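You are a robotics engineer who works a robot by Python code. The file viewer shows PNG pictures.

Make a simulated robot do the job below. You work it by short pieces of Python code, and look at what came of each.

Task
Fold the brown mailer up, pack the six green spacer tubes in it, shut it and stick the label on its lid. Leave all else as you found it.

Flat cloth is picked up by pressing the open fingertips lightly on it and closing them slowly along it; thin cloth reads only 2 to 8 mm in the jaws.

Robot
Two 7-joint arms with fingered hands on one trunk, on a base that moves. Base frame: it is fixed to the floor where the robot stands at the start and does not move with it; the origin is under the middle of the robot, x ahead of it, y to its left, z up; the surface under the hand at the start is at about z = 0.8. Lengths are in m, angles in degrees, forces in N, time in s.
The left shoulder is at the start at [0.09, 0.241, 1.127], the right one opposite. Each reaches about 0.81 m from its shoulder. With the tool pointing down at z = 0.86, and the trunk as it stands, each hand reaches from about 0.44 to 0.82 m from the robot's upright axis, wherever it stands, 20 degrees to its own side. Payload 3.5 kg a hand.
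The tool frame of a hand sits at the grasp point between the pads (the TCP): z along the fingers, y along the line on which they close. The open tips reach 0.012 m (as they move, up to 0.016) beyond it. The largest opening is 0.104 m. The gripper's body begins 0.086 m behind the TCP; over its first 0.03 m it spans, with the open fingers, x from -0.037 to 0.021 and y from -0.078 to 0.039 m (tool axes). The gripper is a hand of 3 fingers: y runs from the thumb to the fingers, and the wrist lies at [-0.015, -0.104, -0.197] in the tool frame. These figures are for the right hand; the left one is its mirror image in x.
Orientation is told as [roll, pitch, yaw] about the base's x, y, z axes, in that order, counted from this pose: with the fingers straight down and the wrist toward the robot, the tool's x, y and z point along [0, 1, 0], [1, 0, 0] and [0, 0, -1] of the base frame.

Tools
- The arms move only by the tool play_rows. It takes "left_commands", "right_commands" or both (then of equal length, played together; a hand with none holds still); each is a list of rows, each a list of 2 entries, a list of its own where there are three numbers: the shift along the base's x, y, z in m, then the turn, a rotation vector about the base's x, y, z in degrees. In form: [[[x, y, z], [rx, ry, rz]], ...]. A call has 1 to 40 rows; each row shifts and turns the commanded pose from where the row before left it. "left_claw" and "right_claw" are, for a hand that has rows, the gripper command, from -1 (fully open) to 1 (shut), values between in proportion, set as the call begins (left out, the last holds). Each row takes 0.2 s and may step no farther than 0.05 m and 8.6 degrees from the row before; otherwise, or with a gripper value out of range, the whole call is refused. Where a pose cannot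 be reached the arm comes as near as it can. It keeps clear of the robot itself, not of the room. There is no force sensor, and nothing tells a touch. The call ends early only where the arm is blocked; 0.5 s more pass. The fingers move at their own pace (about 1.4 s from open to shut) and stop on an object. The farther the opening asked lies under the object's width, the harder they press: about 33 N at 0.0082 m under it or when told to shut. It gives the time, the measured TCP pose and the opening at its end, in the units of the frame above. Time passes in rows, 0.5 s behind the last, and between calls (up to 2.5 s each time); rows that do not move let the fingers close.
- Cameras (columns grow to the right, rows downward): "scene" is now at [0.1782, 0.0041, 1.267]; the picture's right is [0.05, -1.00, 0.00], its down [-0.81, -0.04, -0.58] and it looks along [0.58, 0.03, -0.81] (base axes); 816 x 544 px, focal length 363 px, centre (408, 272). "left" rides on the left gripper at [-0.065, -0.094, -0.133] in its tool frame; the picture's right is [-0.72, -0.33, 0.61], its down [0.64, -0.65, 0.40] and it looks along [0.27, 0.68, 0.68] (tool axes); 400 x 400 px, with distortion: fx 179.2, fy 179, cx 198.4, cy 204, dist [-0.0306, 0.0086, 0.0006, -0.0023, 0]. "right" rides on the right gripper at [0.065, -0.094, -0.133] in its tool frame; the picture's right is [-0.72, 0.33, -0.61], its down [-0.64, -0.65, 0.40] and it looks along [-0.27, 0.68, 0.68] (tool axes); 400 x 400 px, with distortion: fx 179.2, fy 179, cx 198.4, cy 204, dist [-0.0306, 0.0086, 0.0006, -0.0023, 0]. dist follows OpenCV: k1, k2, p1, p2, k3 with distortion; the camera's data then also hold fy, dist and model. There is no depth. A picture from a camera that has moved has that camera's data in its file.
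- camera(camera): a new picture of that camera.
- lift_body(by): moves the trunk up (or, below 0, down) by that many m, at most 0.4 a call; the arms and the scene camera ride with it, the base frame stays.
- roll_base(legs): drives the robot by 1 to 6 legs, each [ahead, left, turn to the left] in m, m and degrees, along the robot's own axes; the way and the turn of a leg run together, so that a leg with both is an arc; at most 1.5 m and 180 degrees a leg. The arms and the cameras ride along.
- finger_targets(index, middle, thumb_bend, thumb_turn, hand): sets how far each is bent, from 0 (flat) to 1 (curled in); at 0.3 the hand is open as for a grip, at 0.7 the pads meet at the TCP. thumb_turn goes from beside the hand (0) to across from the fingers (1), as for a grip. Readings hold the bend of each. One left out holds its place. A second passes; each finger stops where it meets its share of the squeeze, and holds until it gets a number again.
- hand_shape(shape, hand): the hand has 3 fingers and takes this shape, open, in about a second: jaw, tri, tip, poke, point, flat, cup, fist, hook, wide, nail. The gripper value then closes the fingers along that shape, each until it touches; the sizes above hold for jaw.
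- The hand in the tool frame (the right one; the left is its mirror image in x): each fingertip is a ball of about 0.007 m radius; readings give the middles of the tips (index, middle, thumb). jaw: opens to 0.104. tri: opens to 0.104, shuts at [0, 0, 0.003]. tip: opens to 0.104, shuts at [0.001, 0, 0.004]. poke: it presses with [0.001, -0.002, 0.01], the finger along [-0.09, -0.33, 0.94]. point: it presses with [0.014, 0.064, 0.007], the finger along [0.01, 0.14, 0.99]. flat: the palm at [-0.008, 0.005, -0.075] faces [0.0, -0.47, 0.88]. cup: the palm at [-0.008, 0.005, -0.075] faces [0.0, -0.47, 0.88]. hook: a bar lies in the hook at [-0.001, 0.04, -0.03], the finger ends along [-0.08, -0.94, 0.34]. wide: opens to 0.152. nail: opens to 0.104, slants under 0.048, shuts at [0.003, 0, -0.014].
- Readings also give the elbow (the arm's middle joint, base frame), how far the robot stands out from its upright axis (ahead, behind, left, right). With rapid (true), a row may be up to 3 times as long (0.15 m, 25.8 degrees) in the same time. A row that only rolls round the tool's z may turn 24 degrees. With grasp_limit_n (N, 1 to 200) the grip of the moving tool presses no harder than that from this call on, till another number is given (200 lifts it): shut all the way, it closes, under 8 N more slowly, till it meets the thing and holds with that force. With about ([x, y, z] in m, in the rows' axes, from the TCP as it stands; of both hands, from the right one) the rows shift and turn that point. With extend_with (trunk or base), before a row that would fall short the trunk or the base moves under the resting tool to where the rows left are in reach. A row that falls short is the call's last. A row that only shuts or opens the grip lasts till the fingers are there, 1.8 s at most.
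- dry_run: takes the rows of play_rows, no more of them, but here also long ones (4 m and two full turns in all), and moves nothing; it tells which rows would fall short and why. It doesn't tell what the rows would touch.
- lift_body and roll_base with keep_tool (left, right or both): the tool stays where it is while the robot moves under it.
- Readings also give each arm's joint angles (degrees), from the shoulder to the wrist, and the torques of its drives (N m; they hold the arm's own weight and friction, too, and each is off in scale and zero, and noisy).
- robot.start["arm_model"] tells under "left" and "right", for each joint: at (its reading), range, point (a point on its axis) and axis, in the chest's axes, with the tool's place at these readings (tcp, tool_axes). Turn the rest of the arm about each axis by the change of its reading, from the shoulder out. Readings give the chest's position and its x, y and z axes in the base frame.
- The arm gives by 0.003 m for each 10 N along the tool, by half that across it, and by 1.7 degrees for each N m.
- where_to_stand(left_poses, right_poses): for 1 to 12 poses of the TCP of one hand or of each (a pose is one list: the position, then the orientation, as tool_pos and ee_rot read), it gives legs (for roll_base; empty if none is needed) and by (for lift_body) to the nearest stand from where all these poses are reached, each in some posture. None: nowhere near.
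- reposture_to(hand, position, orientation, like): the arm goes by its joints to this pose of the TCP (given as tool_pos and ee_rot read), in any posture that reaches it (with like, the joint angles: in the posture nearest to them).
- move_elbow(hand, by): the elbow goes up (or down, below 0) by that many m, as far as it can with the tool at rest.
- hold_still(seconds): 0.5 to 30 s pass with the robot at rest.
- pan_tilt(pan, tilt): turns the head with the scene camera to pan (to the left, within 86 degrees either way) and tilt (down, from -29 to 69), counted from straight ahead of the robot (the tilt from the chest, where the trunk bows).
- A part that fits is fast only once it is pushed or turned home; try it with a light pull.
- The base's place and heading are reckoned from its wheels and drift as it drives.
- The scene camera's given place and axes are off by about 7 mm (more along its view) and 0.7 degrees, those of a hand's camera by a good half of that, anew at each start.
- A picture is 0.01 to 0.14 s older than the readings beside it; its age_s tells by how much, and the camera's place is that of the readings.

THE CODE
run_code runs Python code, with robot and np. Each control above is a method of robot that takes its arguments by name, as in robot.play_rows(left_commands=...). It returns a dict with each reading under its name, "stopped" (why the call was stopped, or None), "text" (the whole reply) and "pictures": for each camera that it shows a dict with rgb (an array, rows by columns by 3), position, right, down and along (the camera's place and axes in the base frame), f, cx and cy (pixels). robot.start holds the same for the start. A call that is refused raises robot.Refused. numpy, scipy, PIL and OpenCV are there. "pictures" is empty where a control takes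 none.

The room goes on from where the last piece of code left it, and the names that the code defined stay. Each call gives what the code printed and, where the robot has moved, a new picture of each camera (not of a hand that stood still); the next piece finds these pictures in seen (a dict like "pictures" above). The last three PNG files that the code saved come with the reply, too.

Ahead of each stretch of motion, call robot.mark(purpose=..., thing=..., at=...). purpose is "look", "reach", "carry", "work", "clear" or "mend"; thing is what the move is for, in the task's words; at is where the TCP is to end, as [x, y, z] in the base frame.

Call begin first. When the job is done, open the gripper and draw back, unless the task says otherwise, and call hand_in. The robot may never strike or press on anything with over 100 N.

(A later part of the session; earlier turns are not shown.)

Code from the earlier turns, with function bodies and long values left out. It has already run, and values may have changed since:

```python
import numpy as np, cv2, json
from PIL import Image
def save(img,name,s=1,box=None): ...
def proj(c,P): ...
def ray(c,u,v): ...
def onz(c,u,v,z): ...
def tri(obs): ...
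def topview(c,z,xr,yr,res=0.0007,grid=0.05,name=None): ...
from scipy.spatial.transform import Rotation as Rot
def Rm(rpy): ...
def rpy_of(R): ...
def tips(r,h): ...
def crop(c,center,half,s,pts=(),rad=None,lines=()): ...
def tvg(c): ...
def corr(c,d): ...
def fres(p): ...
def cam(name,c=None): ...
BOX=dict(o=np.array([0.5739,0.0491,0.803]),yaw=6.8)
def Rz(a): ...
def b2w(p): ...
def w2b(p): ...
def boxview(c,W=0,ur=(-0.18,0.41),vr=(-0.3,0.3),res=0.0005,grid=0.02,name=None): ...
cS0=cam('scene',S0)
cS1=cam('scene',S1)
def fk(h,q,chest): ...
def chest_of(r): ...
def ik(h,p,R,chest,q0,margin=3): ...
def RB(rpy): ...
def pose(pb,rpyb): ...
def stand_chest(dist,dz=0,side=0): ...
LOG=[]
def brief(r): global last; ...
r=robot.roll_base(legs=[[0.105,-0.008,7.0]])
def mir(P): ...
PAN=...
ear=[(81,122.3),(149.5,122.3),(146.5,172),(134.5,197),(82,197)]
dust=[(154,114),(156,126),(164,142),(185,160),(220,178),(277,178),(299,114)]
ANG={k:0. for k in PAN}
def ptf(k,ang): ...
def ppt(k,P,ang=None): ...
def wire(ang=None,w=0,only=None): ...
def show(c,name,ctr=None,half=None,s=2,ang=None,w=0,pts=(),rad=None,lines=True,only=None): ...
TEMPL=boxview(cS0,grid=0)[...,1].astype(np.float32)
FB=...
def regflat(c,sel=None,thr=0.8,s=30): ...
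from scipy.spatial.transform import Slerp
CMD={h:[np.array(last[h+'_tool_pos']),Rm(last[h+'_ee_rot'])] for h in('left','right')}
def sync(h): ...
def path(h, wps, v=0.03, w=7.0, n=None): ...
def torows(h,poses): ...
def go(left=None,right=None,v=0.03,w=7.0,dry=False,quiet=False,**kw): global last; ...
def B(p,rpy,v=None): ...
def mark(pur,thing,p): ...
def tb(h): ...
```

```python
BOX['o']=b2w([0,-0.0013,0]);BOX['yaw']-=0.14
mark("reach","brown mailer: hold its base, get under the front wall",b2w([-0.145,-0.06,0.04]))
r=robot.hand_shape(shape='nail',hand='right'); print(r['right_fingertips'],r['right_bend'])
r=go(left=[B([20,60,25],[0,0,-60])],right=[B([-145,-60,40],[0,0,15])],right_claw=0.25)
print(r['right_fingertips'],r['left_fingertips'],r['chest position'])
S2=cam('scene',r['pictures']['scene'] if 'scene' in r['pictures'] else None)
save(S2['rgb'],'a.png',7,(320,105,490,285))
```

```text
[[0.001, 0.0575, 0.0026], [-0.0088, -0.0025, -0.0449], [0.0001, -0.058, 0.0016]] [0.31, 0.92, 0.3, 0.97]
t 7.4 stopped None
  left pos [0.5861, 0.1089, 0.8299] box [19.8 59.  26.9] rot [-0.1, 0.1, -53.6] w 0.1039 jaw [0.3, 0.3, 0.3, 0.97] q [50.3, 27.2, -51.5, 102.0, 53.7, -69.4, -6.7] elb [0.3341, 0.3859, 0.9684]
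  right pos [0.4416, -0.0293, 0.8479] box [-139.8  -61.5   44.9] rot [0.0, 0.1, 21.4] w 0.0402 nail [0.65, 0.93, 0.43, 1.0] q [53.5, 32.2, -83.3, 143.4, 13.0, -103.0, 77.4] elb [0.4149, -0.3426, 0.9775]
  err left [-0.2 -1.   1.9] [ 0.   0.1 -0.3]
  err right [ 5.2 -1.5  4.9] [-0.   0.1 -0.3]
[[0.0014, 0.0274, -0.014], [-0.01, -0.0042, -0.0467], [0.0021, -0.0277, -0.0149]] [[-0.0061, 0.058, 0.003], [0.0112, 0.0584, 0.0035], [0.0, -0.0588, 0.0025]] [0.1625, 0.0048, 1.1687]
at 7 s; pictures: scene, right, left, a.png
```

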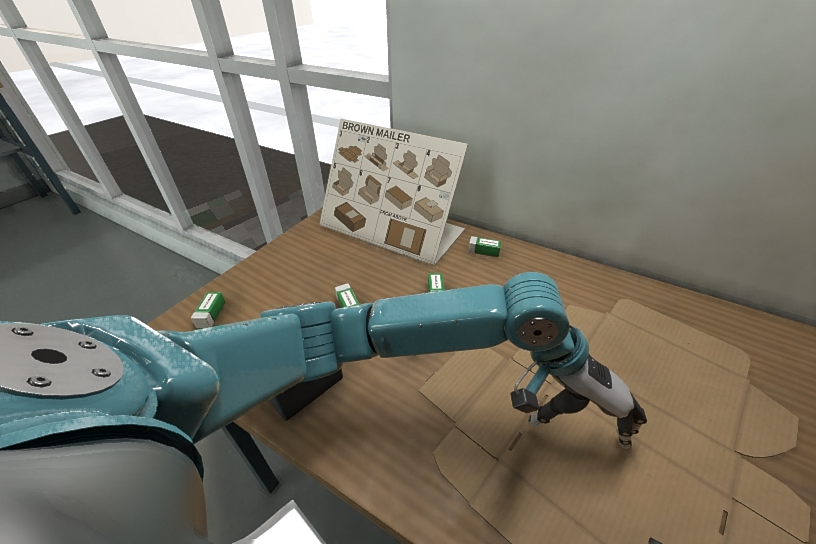

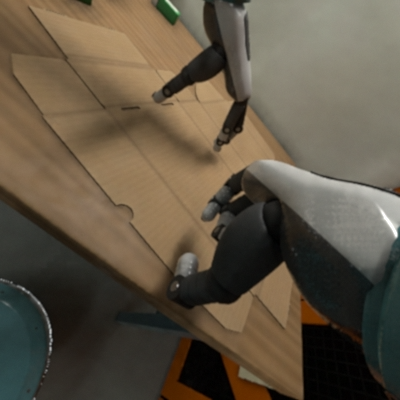

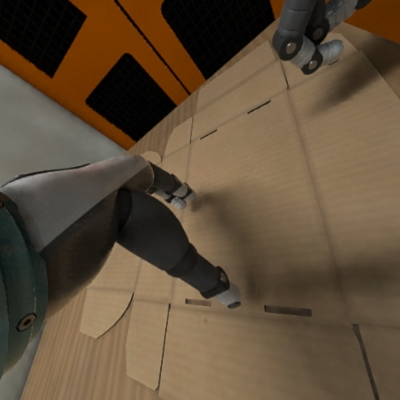

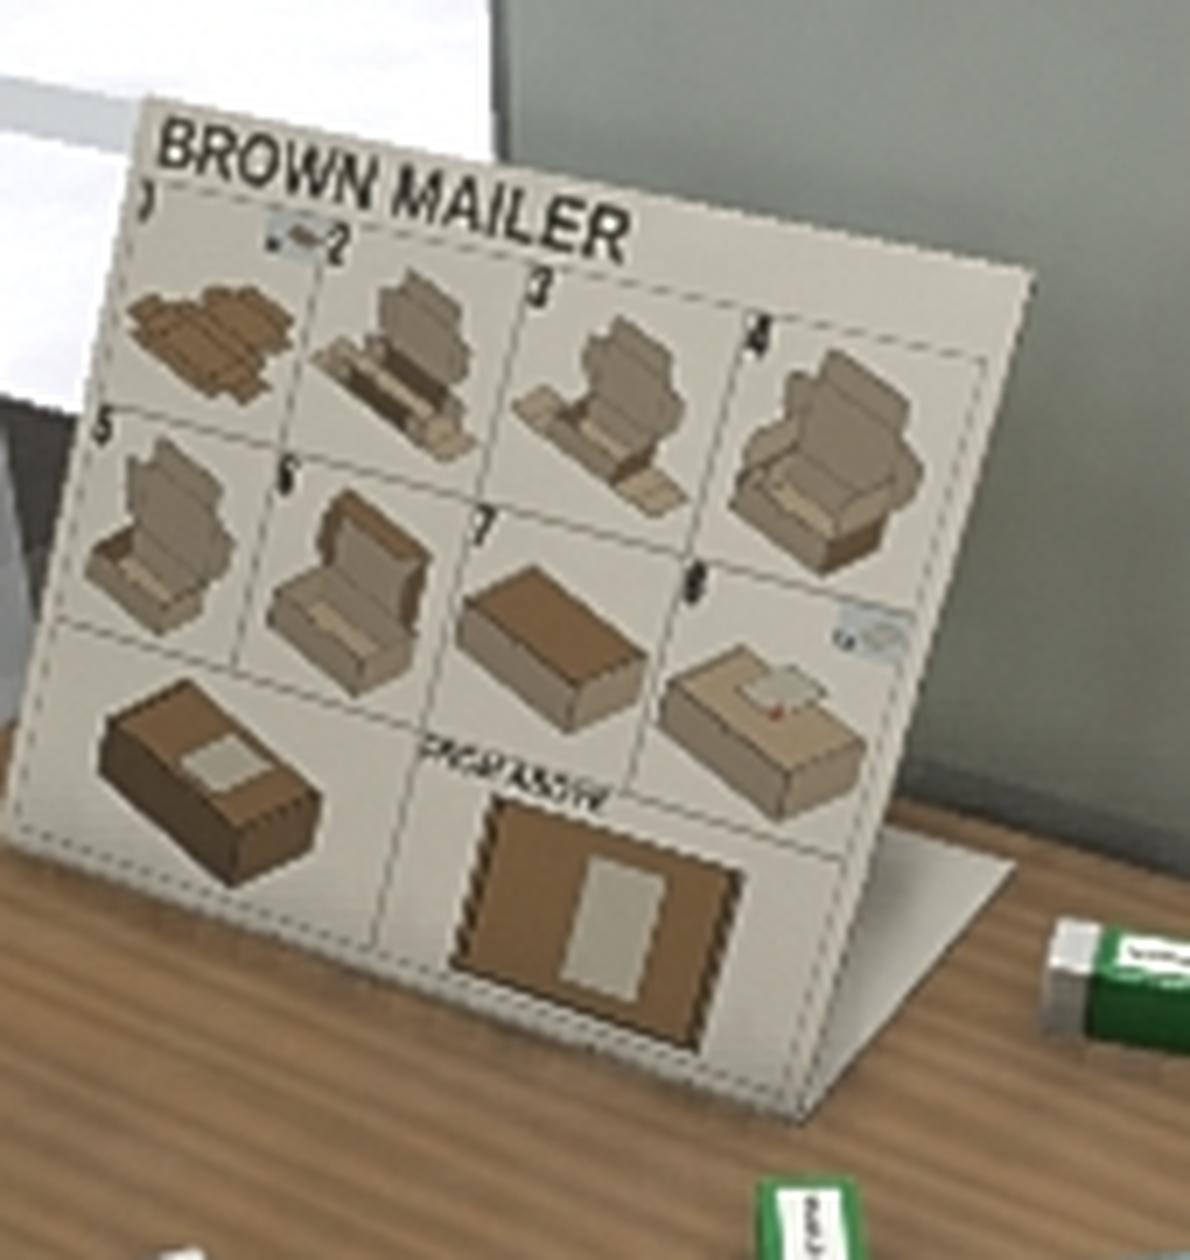

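```python
mark("look","brown mailer",last['right_tool_pos'])
r=robot.pan_tilt(pan=0,tilt=58); brief(r)
cl=cam('left');cr=cam('right');cs=cam('scene')
T=tips(last,'right')
a=crop(cl,proj(cl,T[2])[0],(45,45),9,T,0.007);b=crop(cr,proj(cr,(T[2]+T[0])/2)[0],(45,45),9,T,0.007)
Image.fromarray(np.hstack([a,b])).save('a.png')
show(cs,'b.png',pts=list(T)+list(tips(last,'left')),rad=0.007)
for n,c in(('scene',cs),('left',cl),('right',cr)):
    try: print(n,regflat(c))
    except Exception as e: print(n,e)
```

```text
t 8.9 stopped None
  left pos [0.5862, 0.1089, 0.8299] box [19.8 59.  26.9] rot [-0.1, 0.0, -53.4] w 0.1039 jaw [0.3, 0.3, 0.3, 0.97] q [50.2, 27.2, -51.5, 102.1, 53.6, -69.4, -6.6] elb [0.3341, 0.3859, 0.9684]
  right pos [0.4419, -0.0294, 0.848] box [-139.5  -61.7   45. ] rot [0.0, 0.1, 21.4] w 0.0402 nail [0.65, 0.93, 0.43, 1.0] q [53.6, 32.2, -83.2, 143.3, 13.1, -103.0, 77.3] elb [0.4149, -0.3426, 0.9775]
scene {'n': 13, 'du': np.float64(-0.5), 'dv': np.float64(0.2), 'yaw': np.float64(-0.01), 'scale': np.float64(1.001)}
left {'n': 8, 'du': np.float64(-0.5), 'dv': np.float64(-0.2), 'yaw': np.float64(0.07), 'scale': np.float64(1.0036)}
right {'n': 6, 'du': np.float64(3.0), 'dv': np.float64(0.2), 'yaw': np.float64(0.18), 'scale': np.float64(1.0187)}
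at 9 s; pictures: scene, a.png, b.png
```

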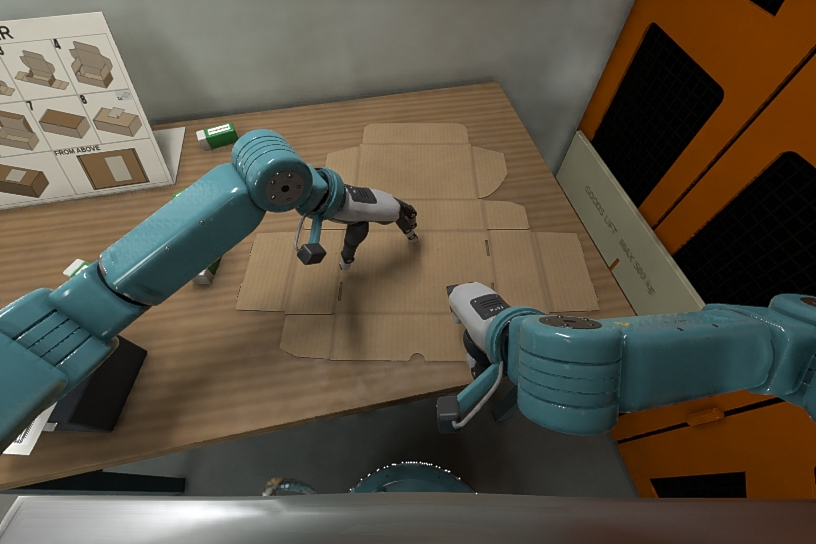

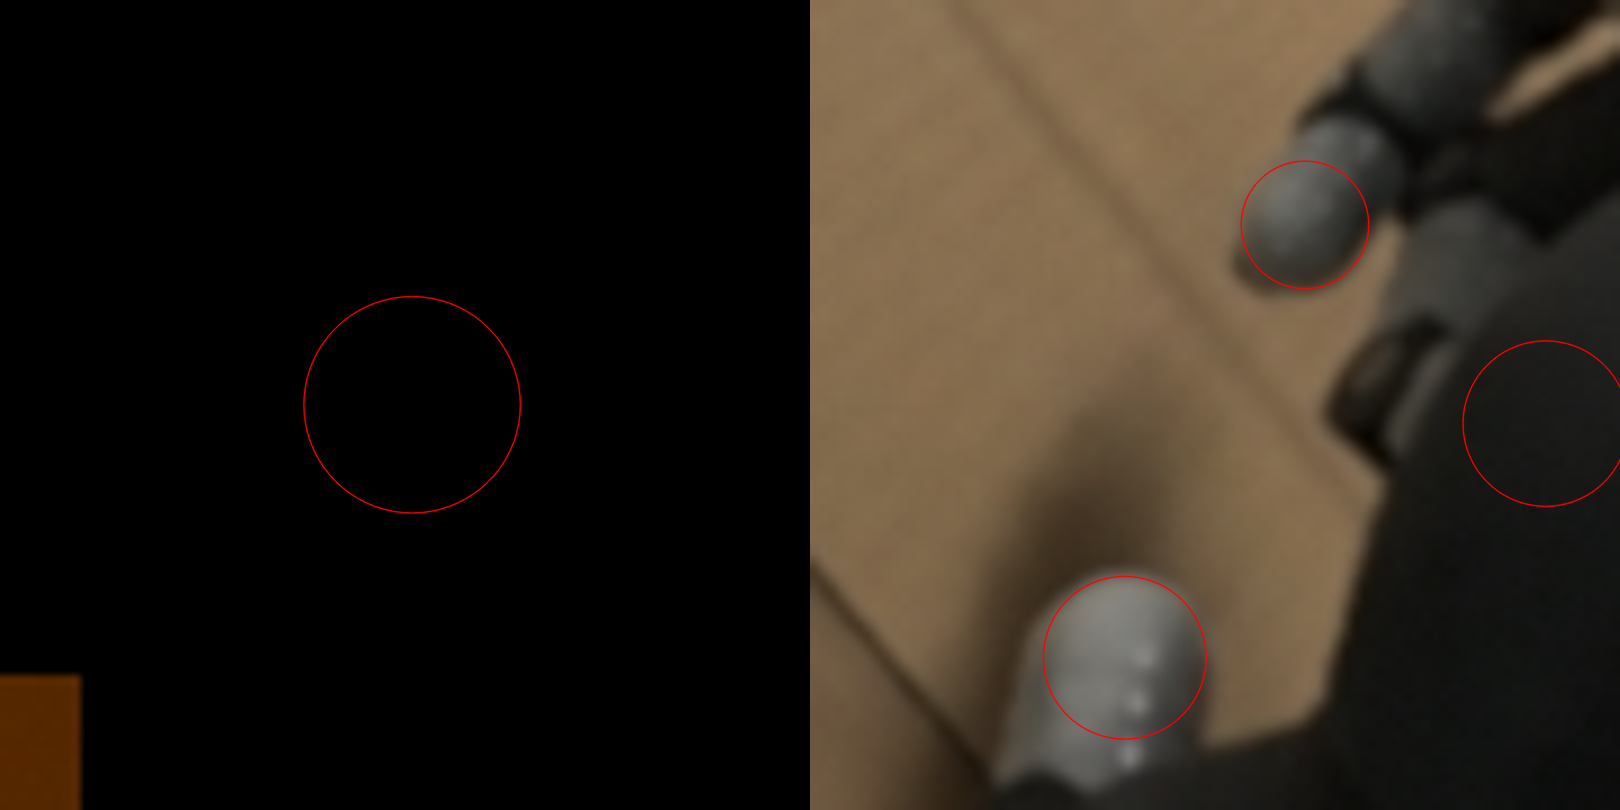

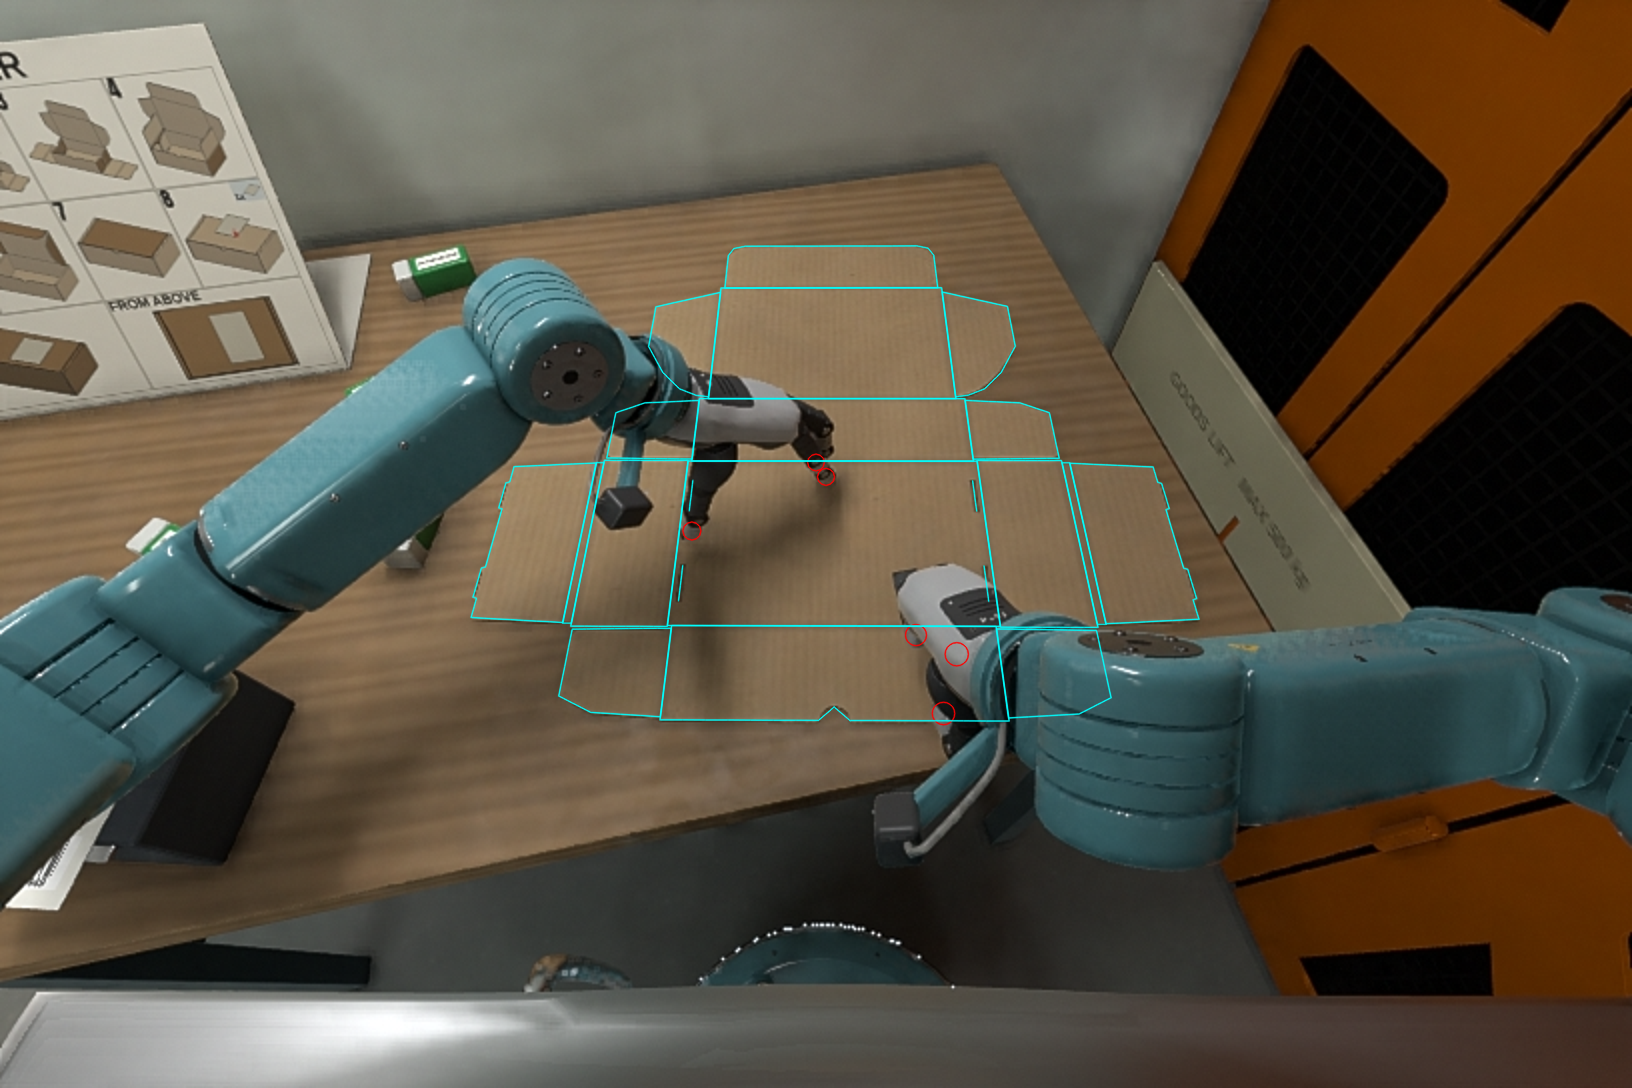

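```python
a=crop(cl,proj(cl,T[0])[0]+[-15,0],(50,45),10,list(T),0.007,lines=[(T[0],T[0]+[0,0,-0.03]),(T[0],T[0]+Rm(last['right_ee_rot'])@[0,-0.02,0])])
Image.fromarray(a).save('a.png')
ch=chest_of(last);q0=np.array(last['right_joint angles'])
for p,o in [([-138,-60,-10],[0,0,15]),([-138,-60,-10],[0,10,15]),([-138,-40,-10],[0,10,25]),([-138,-40,-10],[0,10,35]),([-138,-30,-10],[0,10,0]),([-110,-40,40],[0,10,25]),([-60,-40,65],[0,10,25])]:
    q,e=ik('right',*B(p,o),ch,q0,margin=0.5);print(p,o,q.round(0),round(e,1))
print(RB([0,10,0]).round(2))
```

```text
[-138, -60, -10] [0, 0, 15] [ 50.  34. -88. 136.   5. -93.  78.] 0.0
[-138, -60, -10] [0, 10, 15] [ 52.  32. -82. 132.  21. -95.  74.] 0.0
[-138, -40, -10] [0, 10, 25] [ 54.  30. -84. 130.  24. -90.  67.] 0.0
[-138, -40, -10] [0, 10, 35] [ 56.  32. -85. 130.  28. -84.  58.] 0.0
[-138, -30, -10] [0, 10, 0] [  48.   21.  -81.  127.   16. -107.   86.] 0.0
[-110, -40, 40] [0, 10, 25] [ 59.  29. -76. 131.  33. -95.  64.] 0.0
[-60, -40, 65] [0, 10, 25] [ 64.  27. -71. 123.  40. -93.  57.] 0.0
[[-0.12  0.98 -0.17]
 [ 0.99  0.11 -0.02]
 [ 0.   -0.17 -0.98]]
at 9 s; pictures: a.png
```

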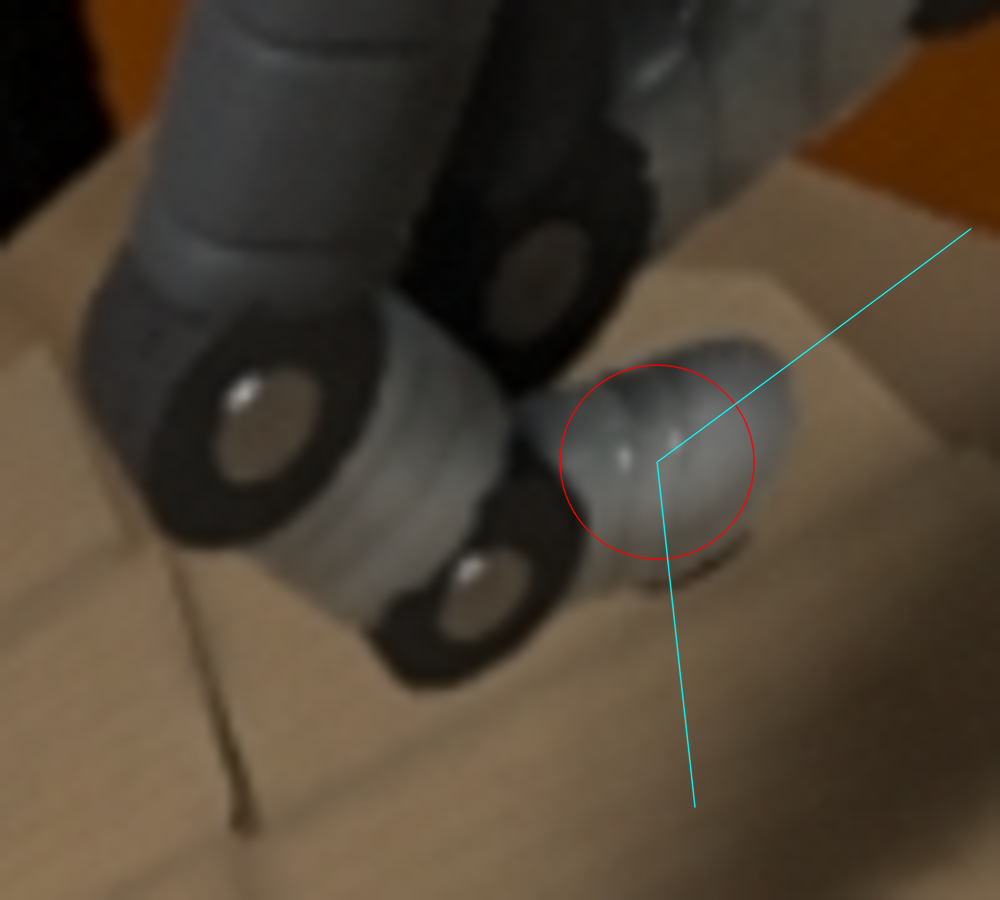

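```python
def tool_of(h): return np.array(last[h+'_tool_pos']),Rm(last[h+'_ee_rot'])
def ontoolx(c,h,u,v,x):
    p,R=tool_of(h);o=(c['position']-p)@R;d=ray(c,u,v)@R;return o+d*(x-o[0])/d[0]
save(cr['rgb'],'a.png',8,(150,160,290,320))
# side view of the thumb, resampled in the tool's y-z plane
def sideview(c,h,x,yr=(-0.08,0.06),zr=(-0.07,0.02),res=0.00012):
    p,R=tool_of(h);Z,Y=np.meshgrid(np.arange(*zr,res),np.arange(*yr,res),indexing='ij')
    uv=proj(c,p+np.stack([np.full(Y.size,x),Y.ravel(),Z.ravel()],1)@R.T).reshape(*Y.shape,2).astype(np.float32)
    im=cv2.remap(c['rgb'],uv[...,0],uv[...,1],cv2.INTER_CUBIC)
    im=np.clip((im/255.)**0.6*255,0,255).astype(np.uint8)
    for y in np.arange(yr[0],yr[1],0.01):
        for z in np.arange(zr[0],zr[1],0.01): cv2.drawMarker(im,(int((y-yr[0])/res),int((z-zr[0])/res)),(0,255,255),cv2.MARKER_CROSS,7,1)
        cv2.putText(im,'%d'%round(y*1000),(int((y-yr[0])/res),14),0,0.5,(255,255,0),1)
    for z in np.arange(zr[0],zr[1],0.01): cv2.putText(im,'%d'%round(z*1000),(0,int((z-zr[0])/res)),0,0.5,(255,255,0),1)
    for t in last[h+'_fingertips']: cv2.circle(im,(int((t[1]-yr[0])/res),int((t[2]-zr[0])/res)),4,(255,0,0),-1)
    return im
Image.fromarray(sideview(cr,'right',0.009)).save('b.png')
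Image.fromarray(sideview(cl,'right',0.008)).save('c.png')
```

```text
at 9 s; pictures: a.png, b.png, c.png
```

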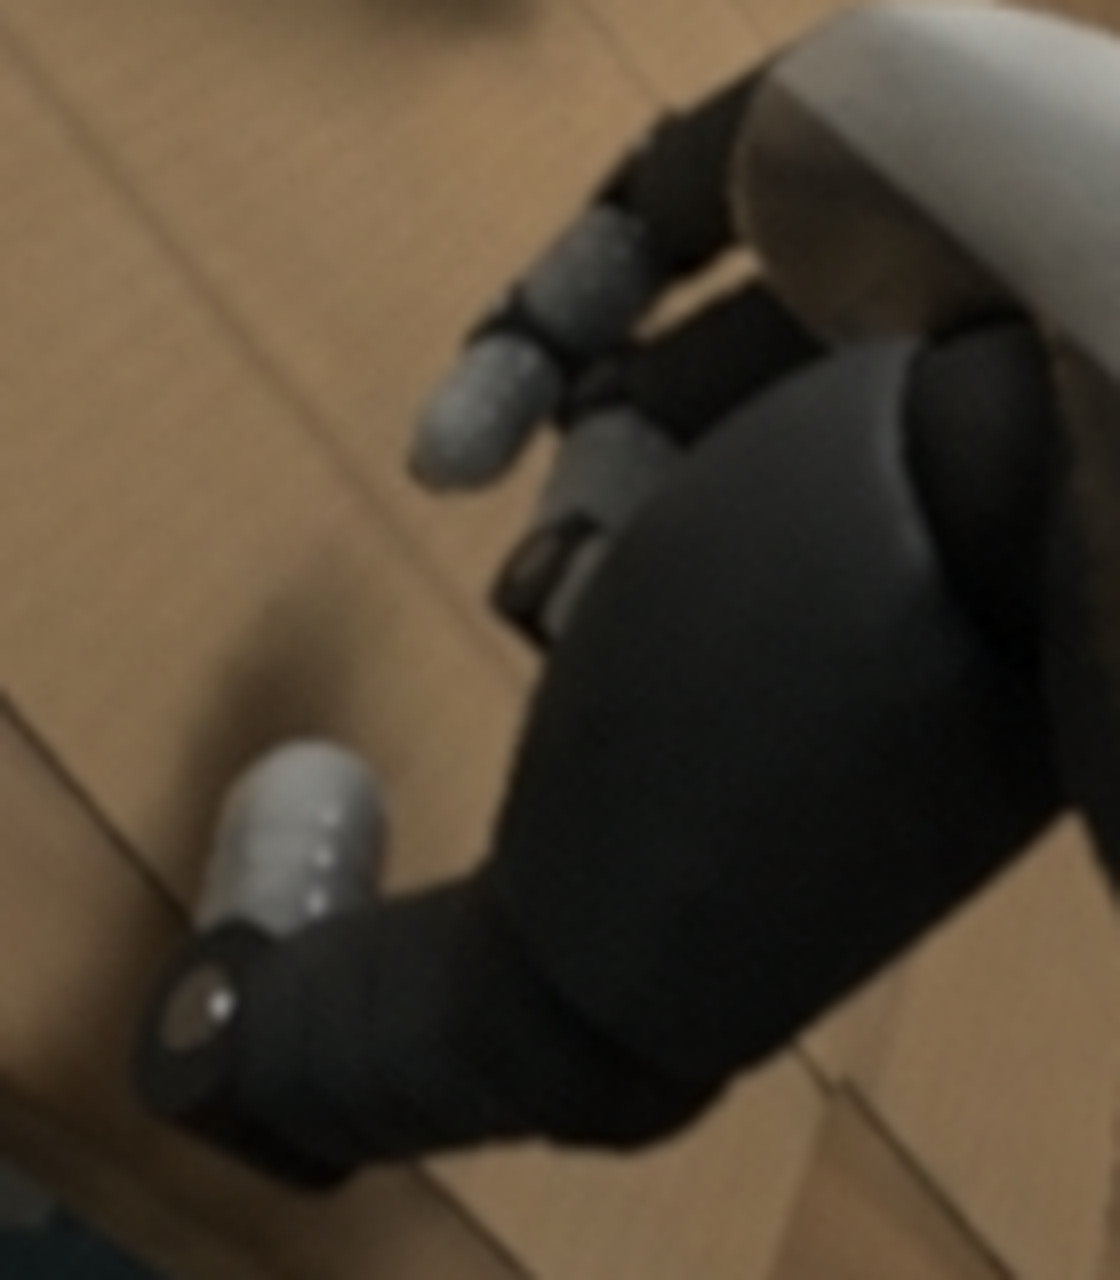

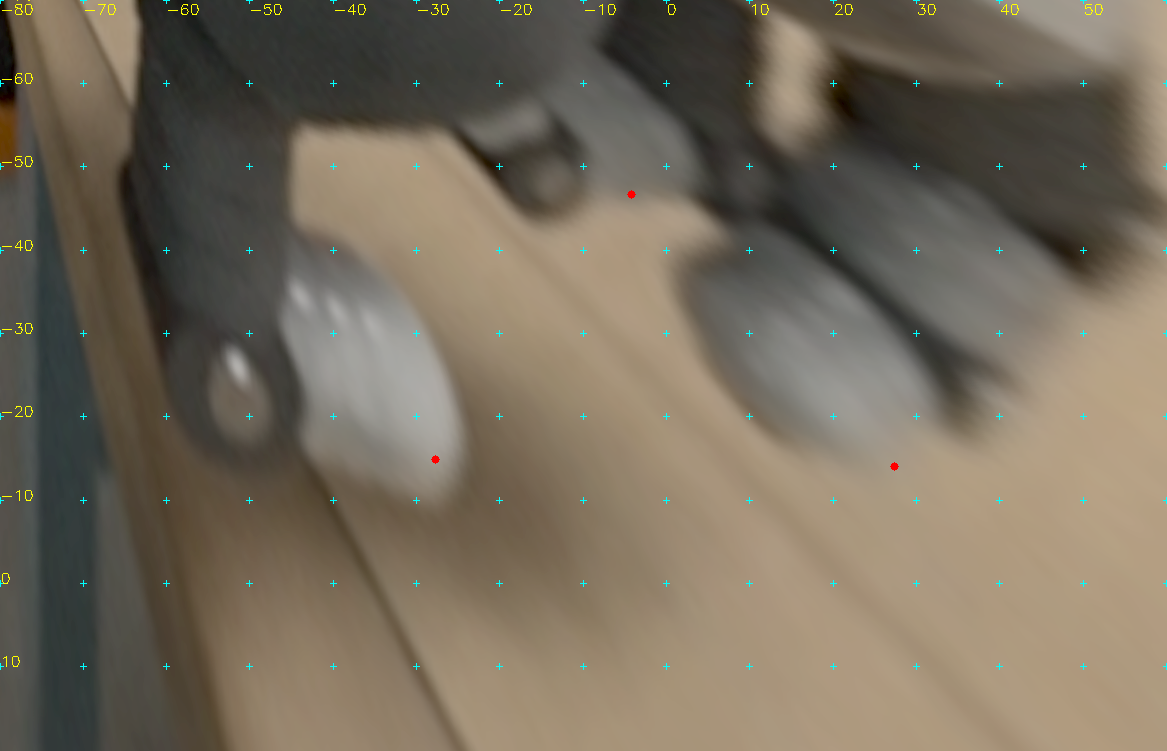

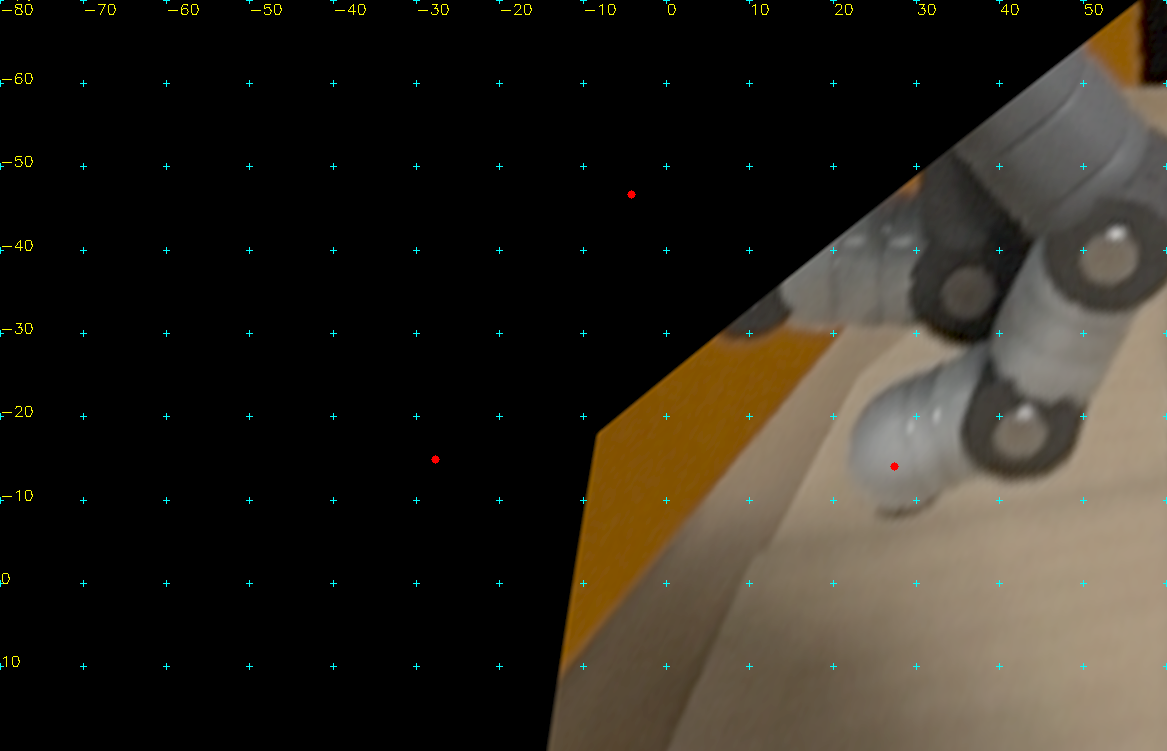

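```python
def at_tip(h,k,pb,rpy,v=None,tip=None):
    t=np.array(last[h+'_fingertips'][k] if tip is None else tip);R=RB(rpy)
    x=(b2w(np.array(pb)/1000)-R@t,R);return x if v is None else x+(v,)
mark("reach","brown mailer: front wall's edge",b2w([-0.138,-0.04,-0.01]))
r=robot.finger_targets(index=0.92,hand='right');last=r;print(r['right_fingertips'],r['right_bend'])
r=go(left=[B([20,60,8],[0,0,-60])],right=[at_tip('right',2,[-165,-45,12],[0,0,15])],v=0.015)
print(tb('left'),tb('right'),r['left_fingertips'],r['left_joint torques'],r['right_joint torques'])
```

```text
[[0.0052, -0.0085, -0.037], [-0.01, -0.0042, -0.0467], [0.0021, -0.0277, -0.0149]] [0.88, 0.93, 0.43, 1.0]
t 11.5 stopped None
  left pos [0.5872, 0.1101, 0.8133] box [21.  60.  10.3] rot [0.2, -0.4, -53.4] w 0.1035 jaw [0.3, 0.3, 0.3, 0.97] q [48.7, 27.1, -52.0, 100.5, 52.6, -66.8, -8.0] elb [0.3303, 0.3859, 0.9619]
  right pos [0.4436, -0.0097, 0.8053] box [-135.5  -42.3    2.3] rot [-0.1, 0.1, 21.4] w 0.0157 fingers [0.92, 0.93, 0.43, 1.0] q [51.1, 29.6, -87.7, 135.2, 7.4, -97.1, 78.3] elb [0.4098, -0.3301, 0.9639]
  err left [1.  0.  2.3] [-0.2 -0.4 -0.1]
  err right [ 2.2 -2.4  5.2] [-0.1  0.1 -0.3]
[[ 44.7   6.7   7.7]
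 [ 59.9  15.    7.2]
 [ -8.3 111.    7.4]] [[-150.8  -42.1   45.6]
 [-137.   -52.9   49. ]
 [-162.8  -47.3   17.2]] [[-0.0061, 0.058, 0.003], [0.0112, 0.0584, 0.0035], [0.0, -0.0588, 0.0025]] [6.98, 1.22, 3.19, 2.69, 0.12, 0.13, 0.11] [5.73, 0.42, 2.72, 5.14, -0.93, 0.35, 0.16]
at 11 s; pictures: scene, right, left
```

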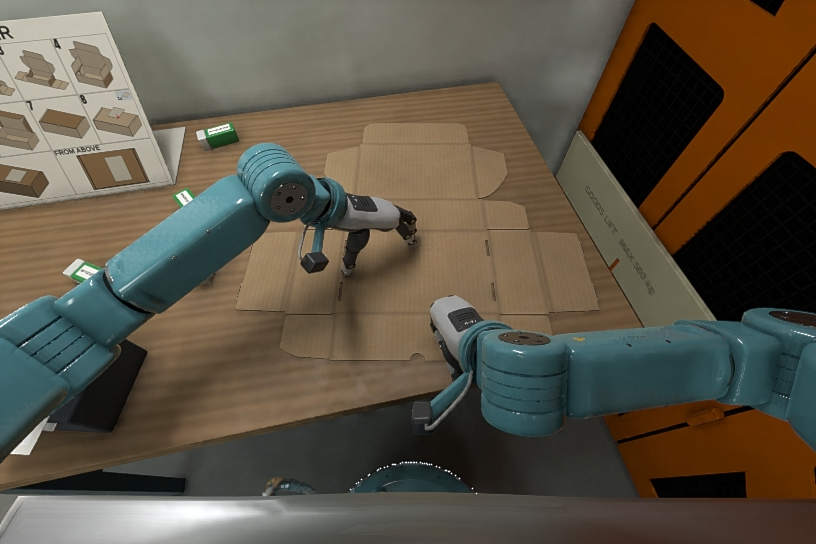

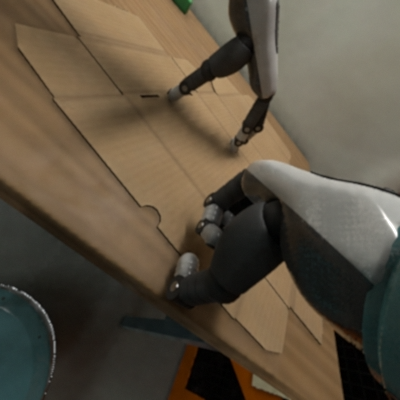

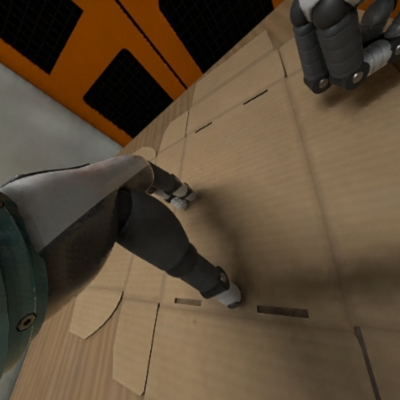

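```python
def jac(h,r,pt=None):
    q=np.array(r[h+'_joint angles']);ch=chest_of(r);p,R,_=fk(h,q,ch);J=np.zeros((6,7))
    for i in range(7):
        d=q.copy();d[i]+=0.1;a,S,_=fk(h,d,ch);w=Rot.from_matrix(S@R.T).as_rotvec()/np.radians(.1)
        J[:3,i]=(a-p)/np.radians(.1);J[3:,i]=w
        if pt is not None: J[:3,i]+=np.cross(w,R@np.array(pt))
    return J
def dforce(h,r0,r1=None,pt=None):
    r1=r1 or last;J=jac(h,r1,pt)[:3];dt=np.array(r1[h+'_joint torques'])-np.array(r0[h+'_joint torques'])
    wt=1/np.array([.6,.6,.4,.4,.12,.12,.08]);F=np.linalg.lstsq(J.T*wt[:,None],dt*wt,rcond=None)[0]
    return (F@Rz(BOX['yaw'])).round(1)   # force the hand puts on things, box axes
def rel(h,d,v=None):
    x=(CMD[h][0]+Rz(BOX['yaw'])@np.array(d)/1000,CMD[h][1]);return x if v is None else x+(v,)
r0=last;sync('left');sync('right')
r=go(left=[rel('left',[0,0,-3.5])],right=[rel('right',[-1,0,-13])],v=0.006)
print(tb('left'),tb('right'),r['left_fingertips'],r['right_fingertips'])
print(dforce('left',r0),dforce('right',r0))
```

```text
t 12.4 stopped None
  left pos [0.5886, 0.1094, 0.8126] box [22.3 59.2  9.6] rot [0.2, -1.2, -53.5] w 0.103 jaw [0.3, 0.31, 0.3, 0.97] q [48.3, 27.2, -51.8, 100.2, 52.7, -65.7, -8.6] elb [0.3274, 0.3864, 0.9638]
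  right pos [0.4414, -0.0089, 0.7925] box [-137.6  -41.2  -10.5] rot [0.0, 0.1, 21.4] w 0.0157 fingers [0.92, 0.93, 0.43, 1.0] q [49.9, 29.8, -88.6, 133.3, 5.7, -94.9, 78.4] elb [0.405, -0.3341, 0.9587]
  err left [ 1.3 -0.9  2.8] [-0.6 -0.5 -0.1]
  err right [-1.1  1.   0.2] [ 0.1  0.  -0. ]
[[ 45.9   5.8   7.8]
 [ 60.5  14.5   7.2]
 [ -7.4 110.7   5.5]] [[-152.9  -41.1   32.8]
 [-139.1  -52.    36.2]
 [-164.9  -46.3    4.4]] [[-0.0061, 0.058, 0.003], [0.0109, 0.0577, 0.0036], [-0.0001, -0.0595, 0.0029]] [[0.004, -0.0148, -0.0433], [-0.01, -0.0042, -0.0467], [0.0021, -0.0277, -0.0149]]
[ 1.4 -0.2 -6.4] [-1.1 -0.6 -1.1]
at 12 s; pictures: scene, right
```

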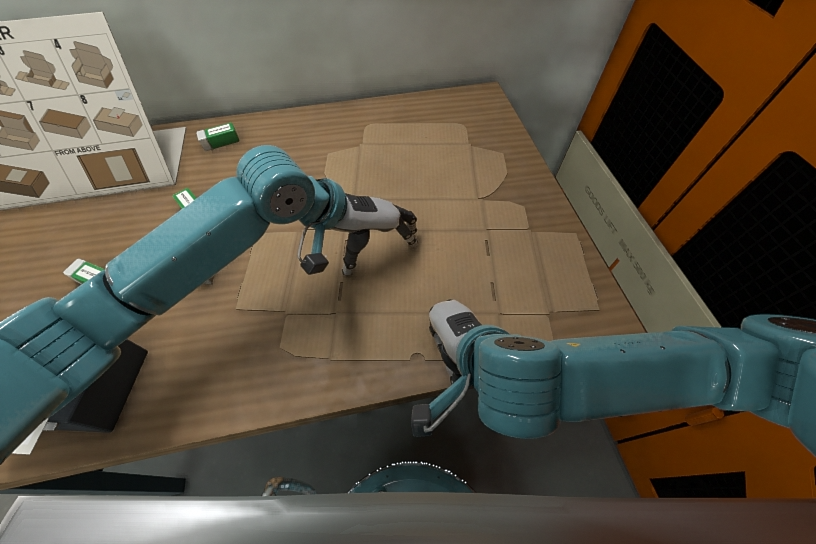

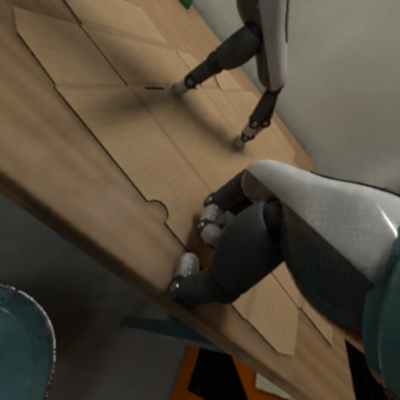

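```python
r1=last
r=go(left=[rel('left',[0,0,-3.5])],right=[rel('right',[3,0,-2.5])],v=0.003)
print(tb('left'),tb('right'),r['right_fingertips'][2])
print(dforce('left',r0),dforce('right',r1))
cr=cam('right');show(cr,'a.png',ctr=(180,260),half=(60,60),s=8,pts=tips(last,'right')[2:],rad=0.007)
```

```text
t 13.3 stopped None
  left pos [0.5885, 0.1096, 0.8122] box [22.2 59.4  9.2] rot [0.3, -1.6, -53.4] w 0.1034 jaw [0.3, 0.31, 0.3, 0.97] q [48.0, 27.3, -51.7, 100.3, 52.5, -65.1, -8.7] elb [0.3268, 0.3861, 0.9614]
  right pos [0.4456, -0.0084, 0.7916] box [-133.4  -41.2  -11.4] rot [0.1, 0.4, 21.4] w 0.0158 fingers [0.92, 0.93, 0.43, 1.0] q [50.1, 29.8, -88.1, 132.7, 6.5, -94.4, 78.1] elb [0.4079, -0.3327, 0.9609]
  err left [ 1.2 -0.6  5.9] [-0.9 -0.8  0. ]
  err right [0.1 1.1 1.8] [ 0.1  0.4 -0. ]
[[ 45.9   6.1   7.8]
 [ 60.8  14.    6.8]
 [ -7.5 110.8   4.6]] [[-148.4  -41.1   32. ]
 [-134.6  -52.    35.3]
 [-160.8  -48.5    4.1]] [0.0, -0.0284, -0.0153]
[  1.2  -1.  -10.9] [ 4.7  1.1 -7.1]
at 13 s; pictures: scene, a.png
```

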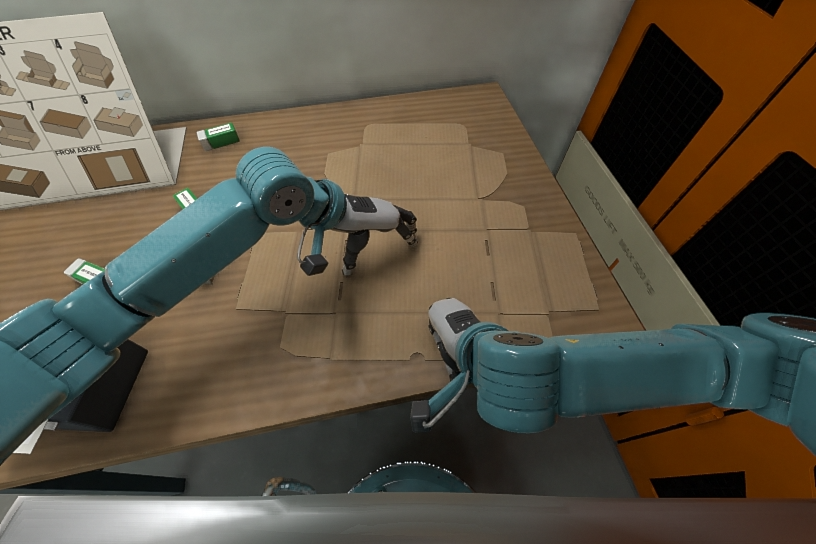

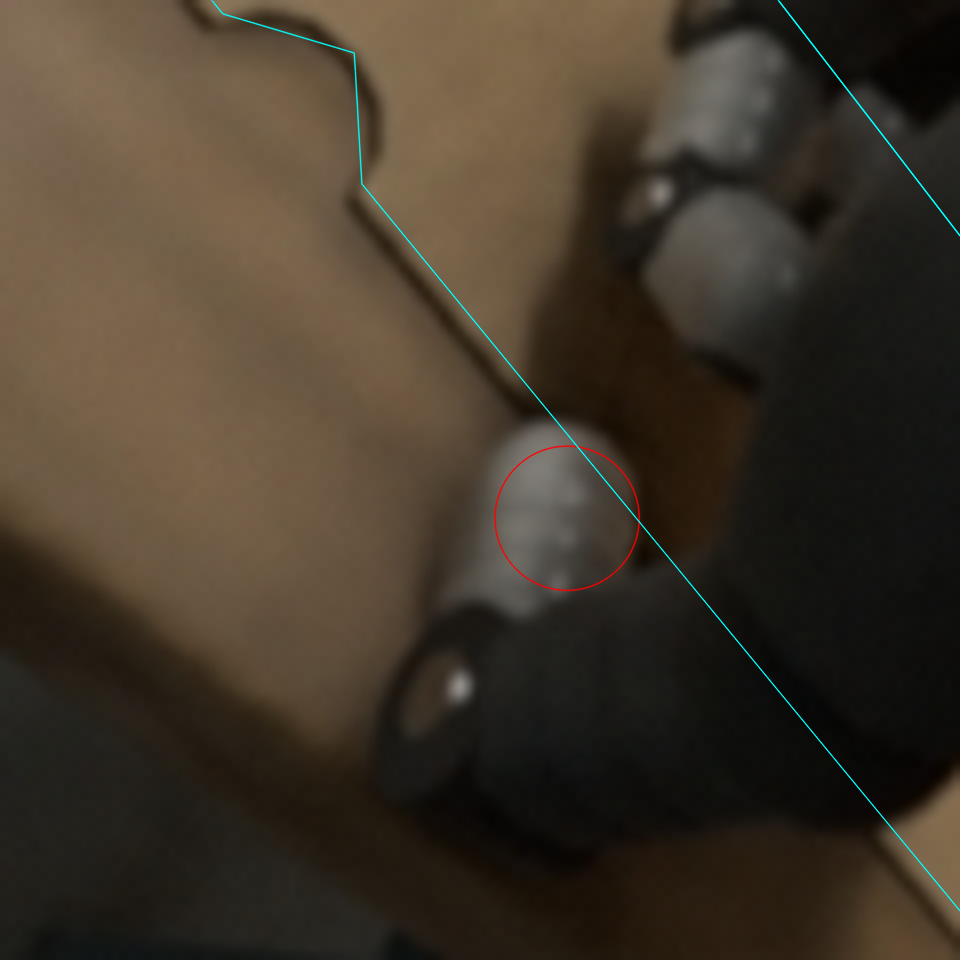

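```python
r2=last
mark("work","brown mailer: fold the front wall up",b2w([-0.02,-0.04,0.045]))
r=go(right=[rel('right',[7,0,0.6])],v=0.003)
print(tb('right'),r['right_fingertips'][2])
print(dforce('left',r0),dforce('right',r1))
cr=cam('right');show(cr,'a.png',ctr=(160,230),half=(80,80),s=6,pts=tips(last,'right')[2:],rad=0.007)
```

```text
t 14.4 stopped None
  left pos [0.5881, 0.1084, 0.8122] box [21.7 58.3  9.2] rot [0.4, -1.5, -53.4] w 0.0988 jaw [0.3, 0.28, 0.34, 0.97] q [48.0, 27.3, -51.8, 100.2, 52.5, -65.2, -8.8] elb [0.3268, 0.3861, 0.9614]
  right pos [0.4496, -0.007, 0.793] box [-129.3  -40.3  -10. ] rot [0.1, 0.4, 21.3] w 0.0167 fingers [0.92, 0.93, 0.42, 1.0] q [50.5, 29.7, -87.5, 132.0, 7.3, -93.7, 77.6] elb [0.4082, -0.3316, 0.9581]
  err right [-2.7  2.   2.6] [ 0.1  0.4 -0.1]
[[-144.3  -40.2   33.4]
 [-130.5  -51.    36.7]
 [-158.   -45.3    5.1]] [0.0025, -0.0292, -0.0149]
[ 0.8 -0.9 -9.7] [ 12.6   2.8 -10.6]
at 14 s; pictures: scene, right, left, a.png
```

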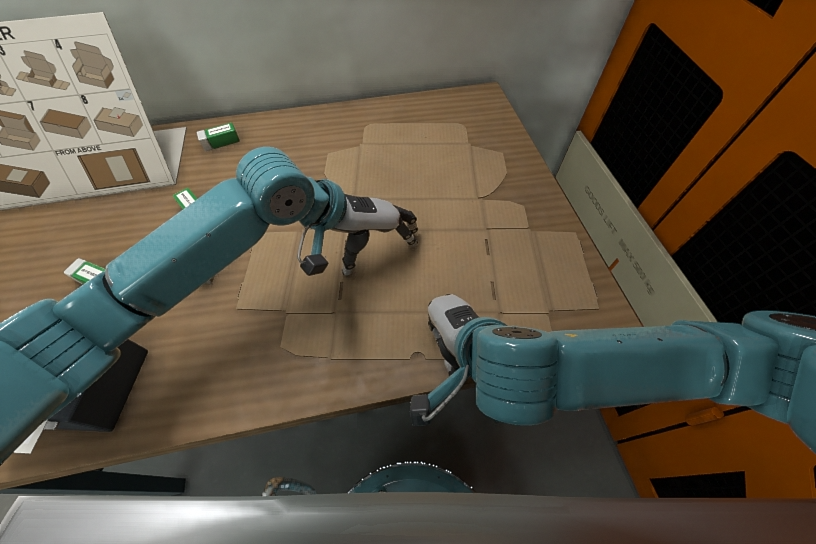

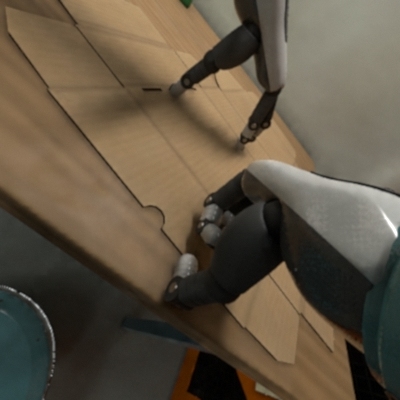

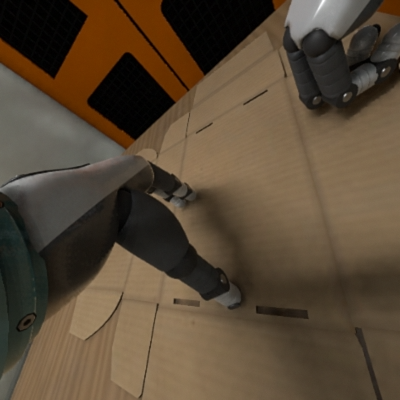

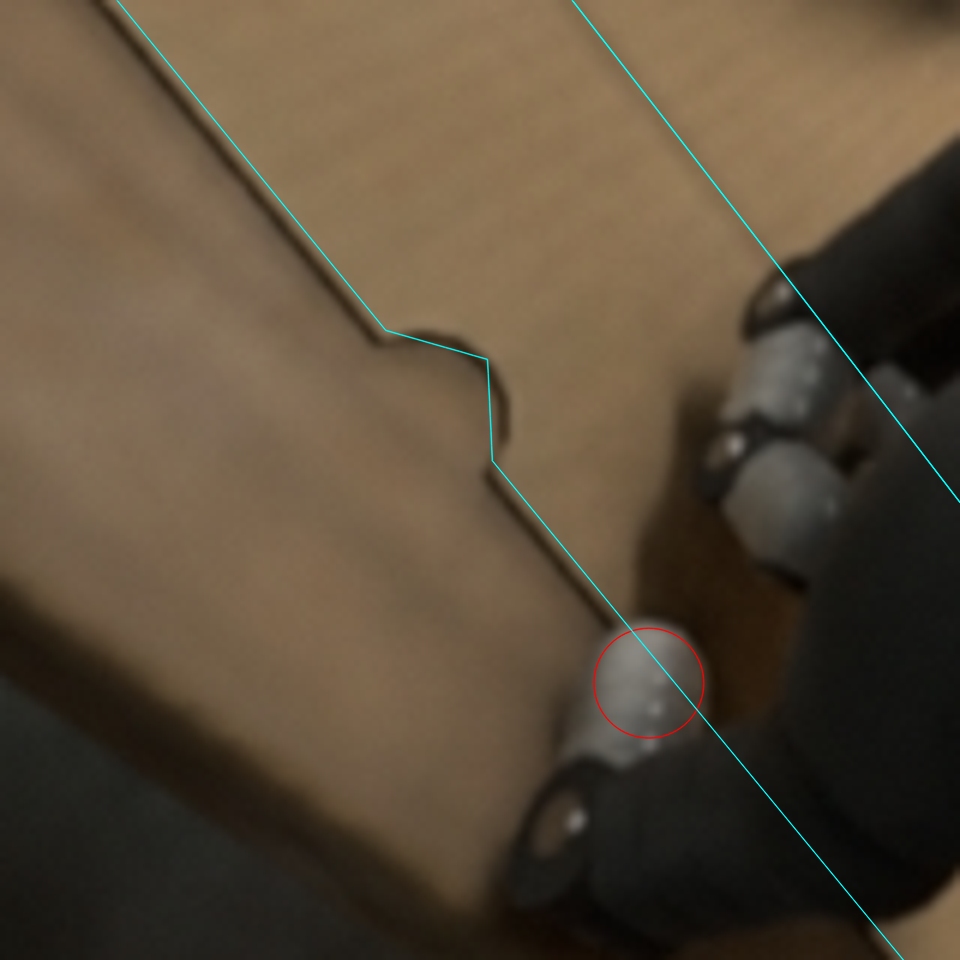

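```python
r=go(right=[rel('right',[0,0,5]),rel('right',[0.5,0,12]),rel('right',[2.5,0,22])],v=0.004)
print(tb('right'),r['right_fingertips'][2])
print(dforce('left',r0),dforce('right',r1))
cr=cam('right');show(cr,'a.png',ctr=(160,230),half=(80,80),s=6,pts=tips(last,'right')[2:],rad=0.007)
```

```text
t 16.1 stopped None
  left pos [0.5896, 0.109, 0.8113] box [23.2 58.7  8.3] rot [0.4, -1.6, -53.4] w 0.097 jaw [0.3, 0.28, 0.35, 0.97] q [48.0, 27.2, -51.8, 100.0, 52.3, -65.0, -8.7] elb [0.3303, 0.3882, 0.9627]
  right pos [0.4562, -0.0065, 0.8128] box [-122.7  -40.6    9.8] rot [-0.1, 0.1, 21.4] w 0.0154 fingers [0.92, 0.93, 0.43, 1.0] q [52.7, 29.6, -85.9, 133.9, 10.1, -96.0, 77.3] elb [0.4155, -0.3317, 0.9692]
  err right [1.4 1.7 0.4] [-0.  0. -0.]
[[-137.9  -40.4   53.1]
 [-124.1  -51.2   56.5]
 [-151.   -45.7   25.4]] [0.0022, -0.0287, -0.0156]
[-2.4  1.6 -9.3] [1.2 0.3 0.6]
at 16 s; pictures: scene, right, a.png
```

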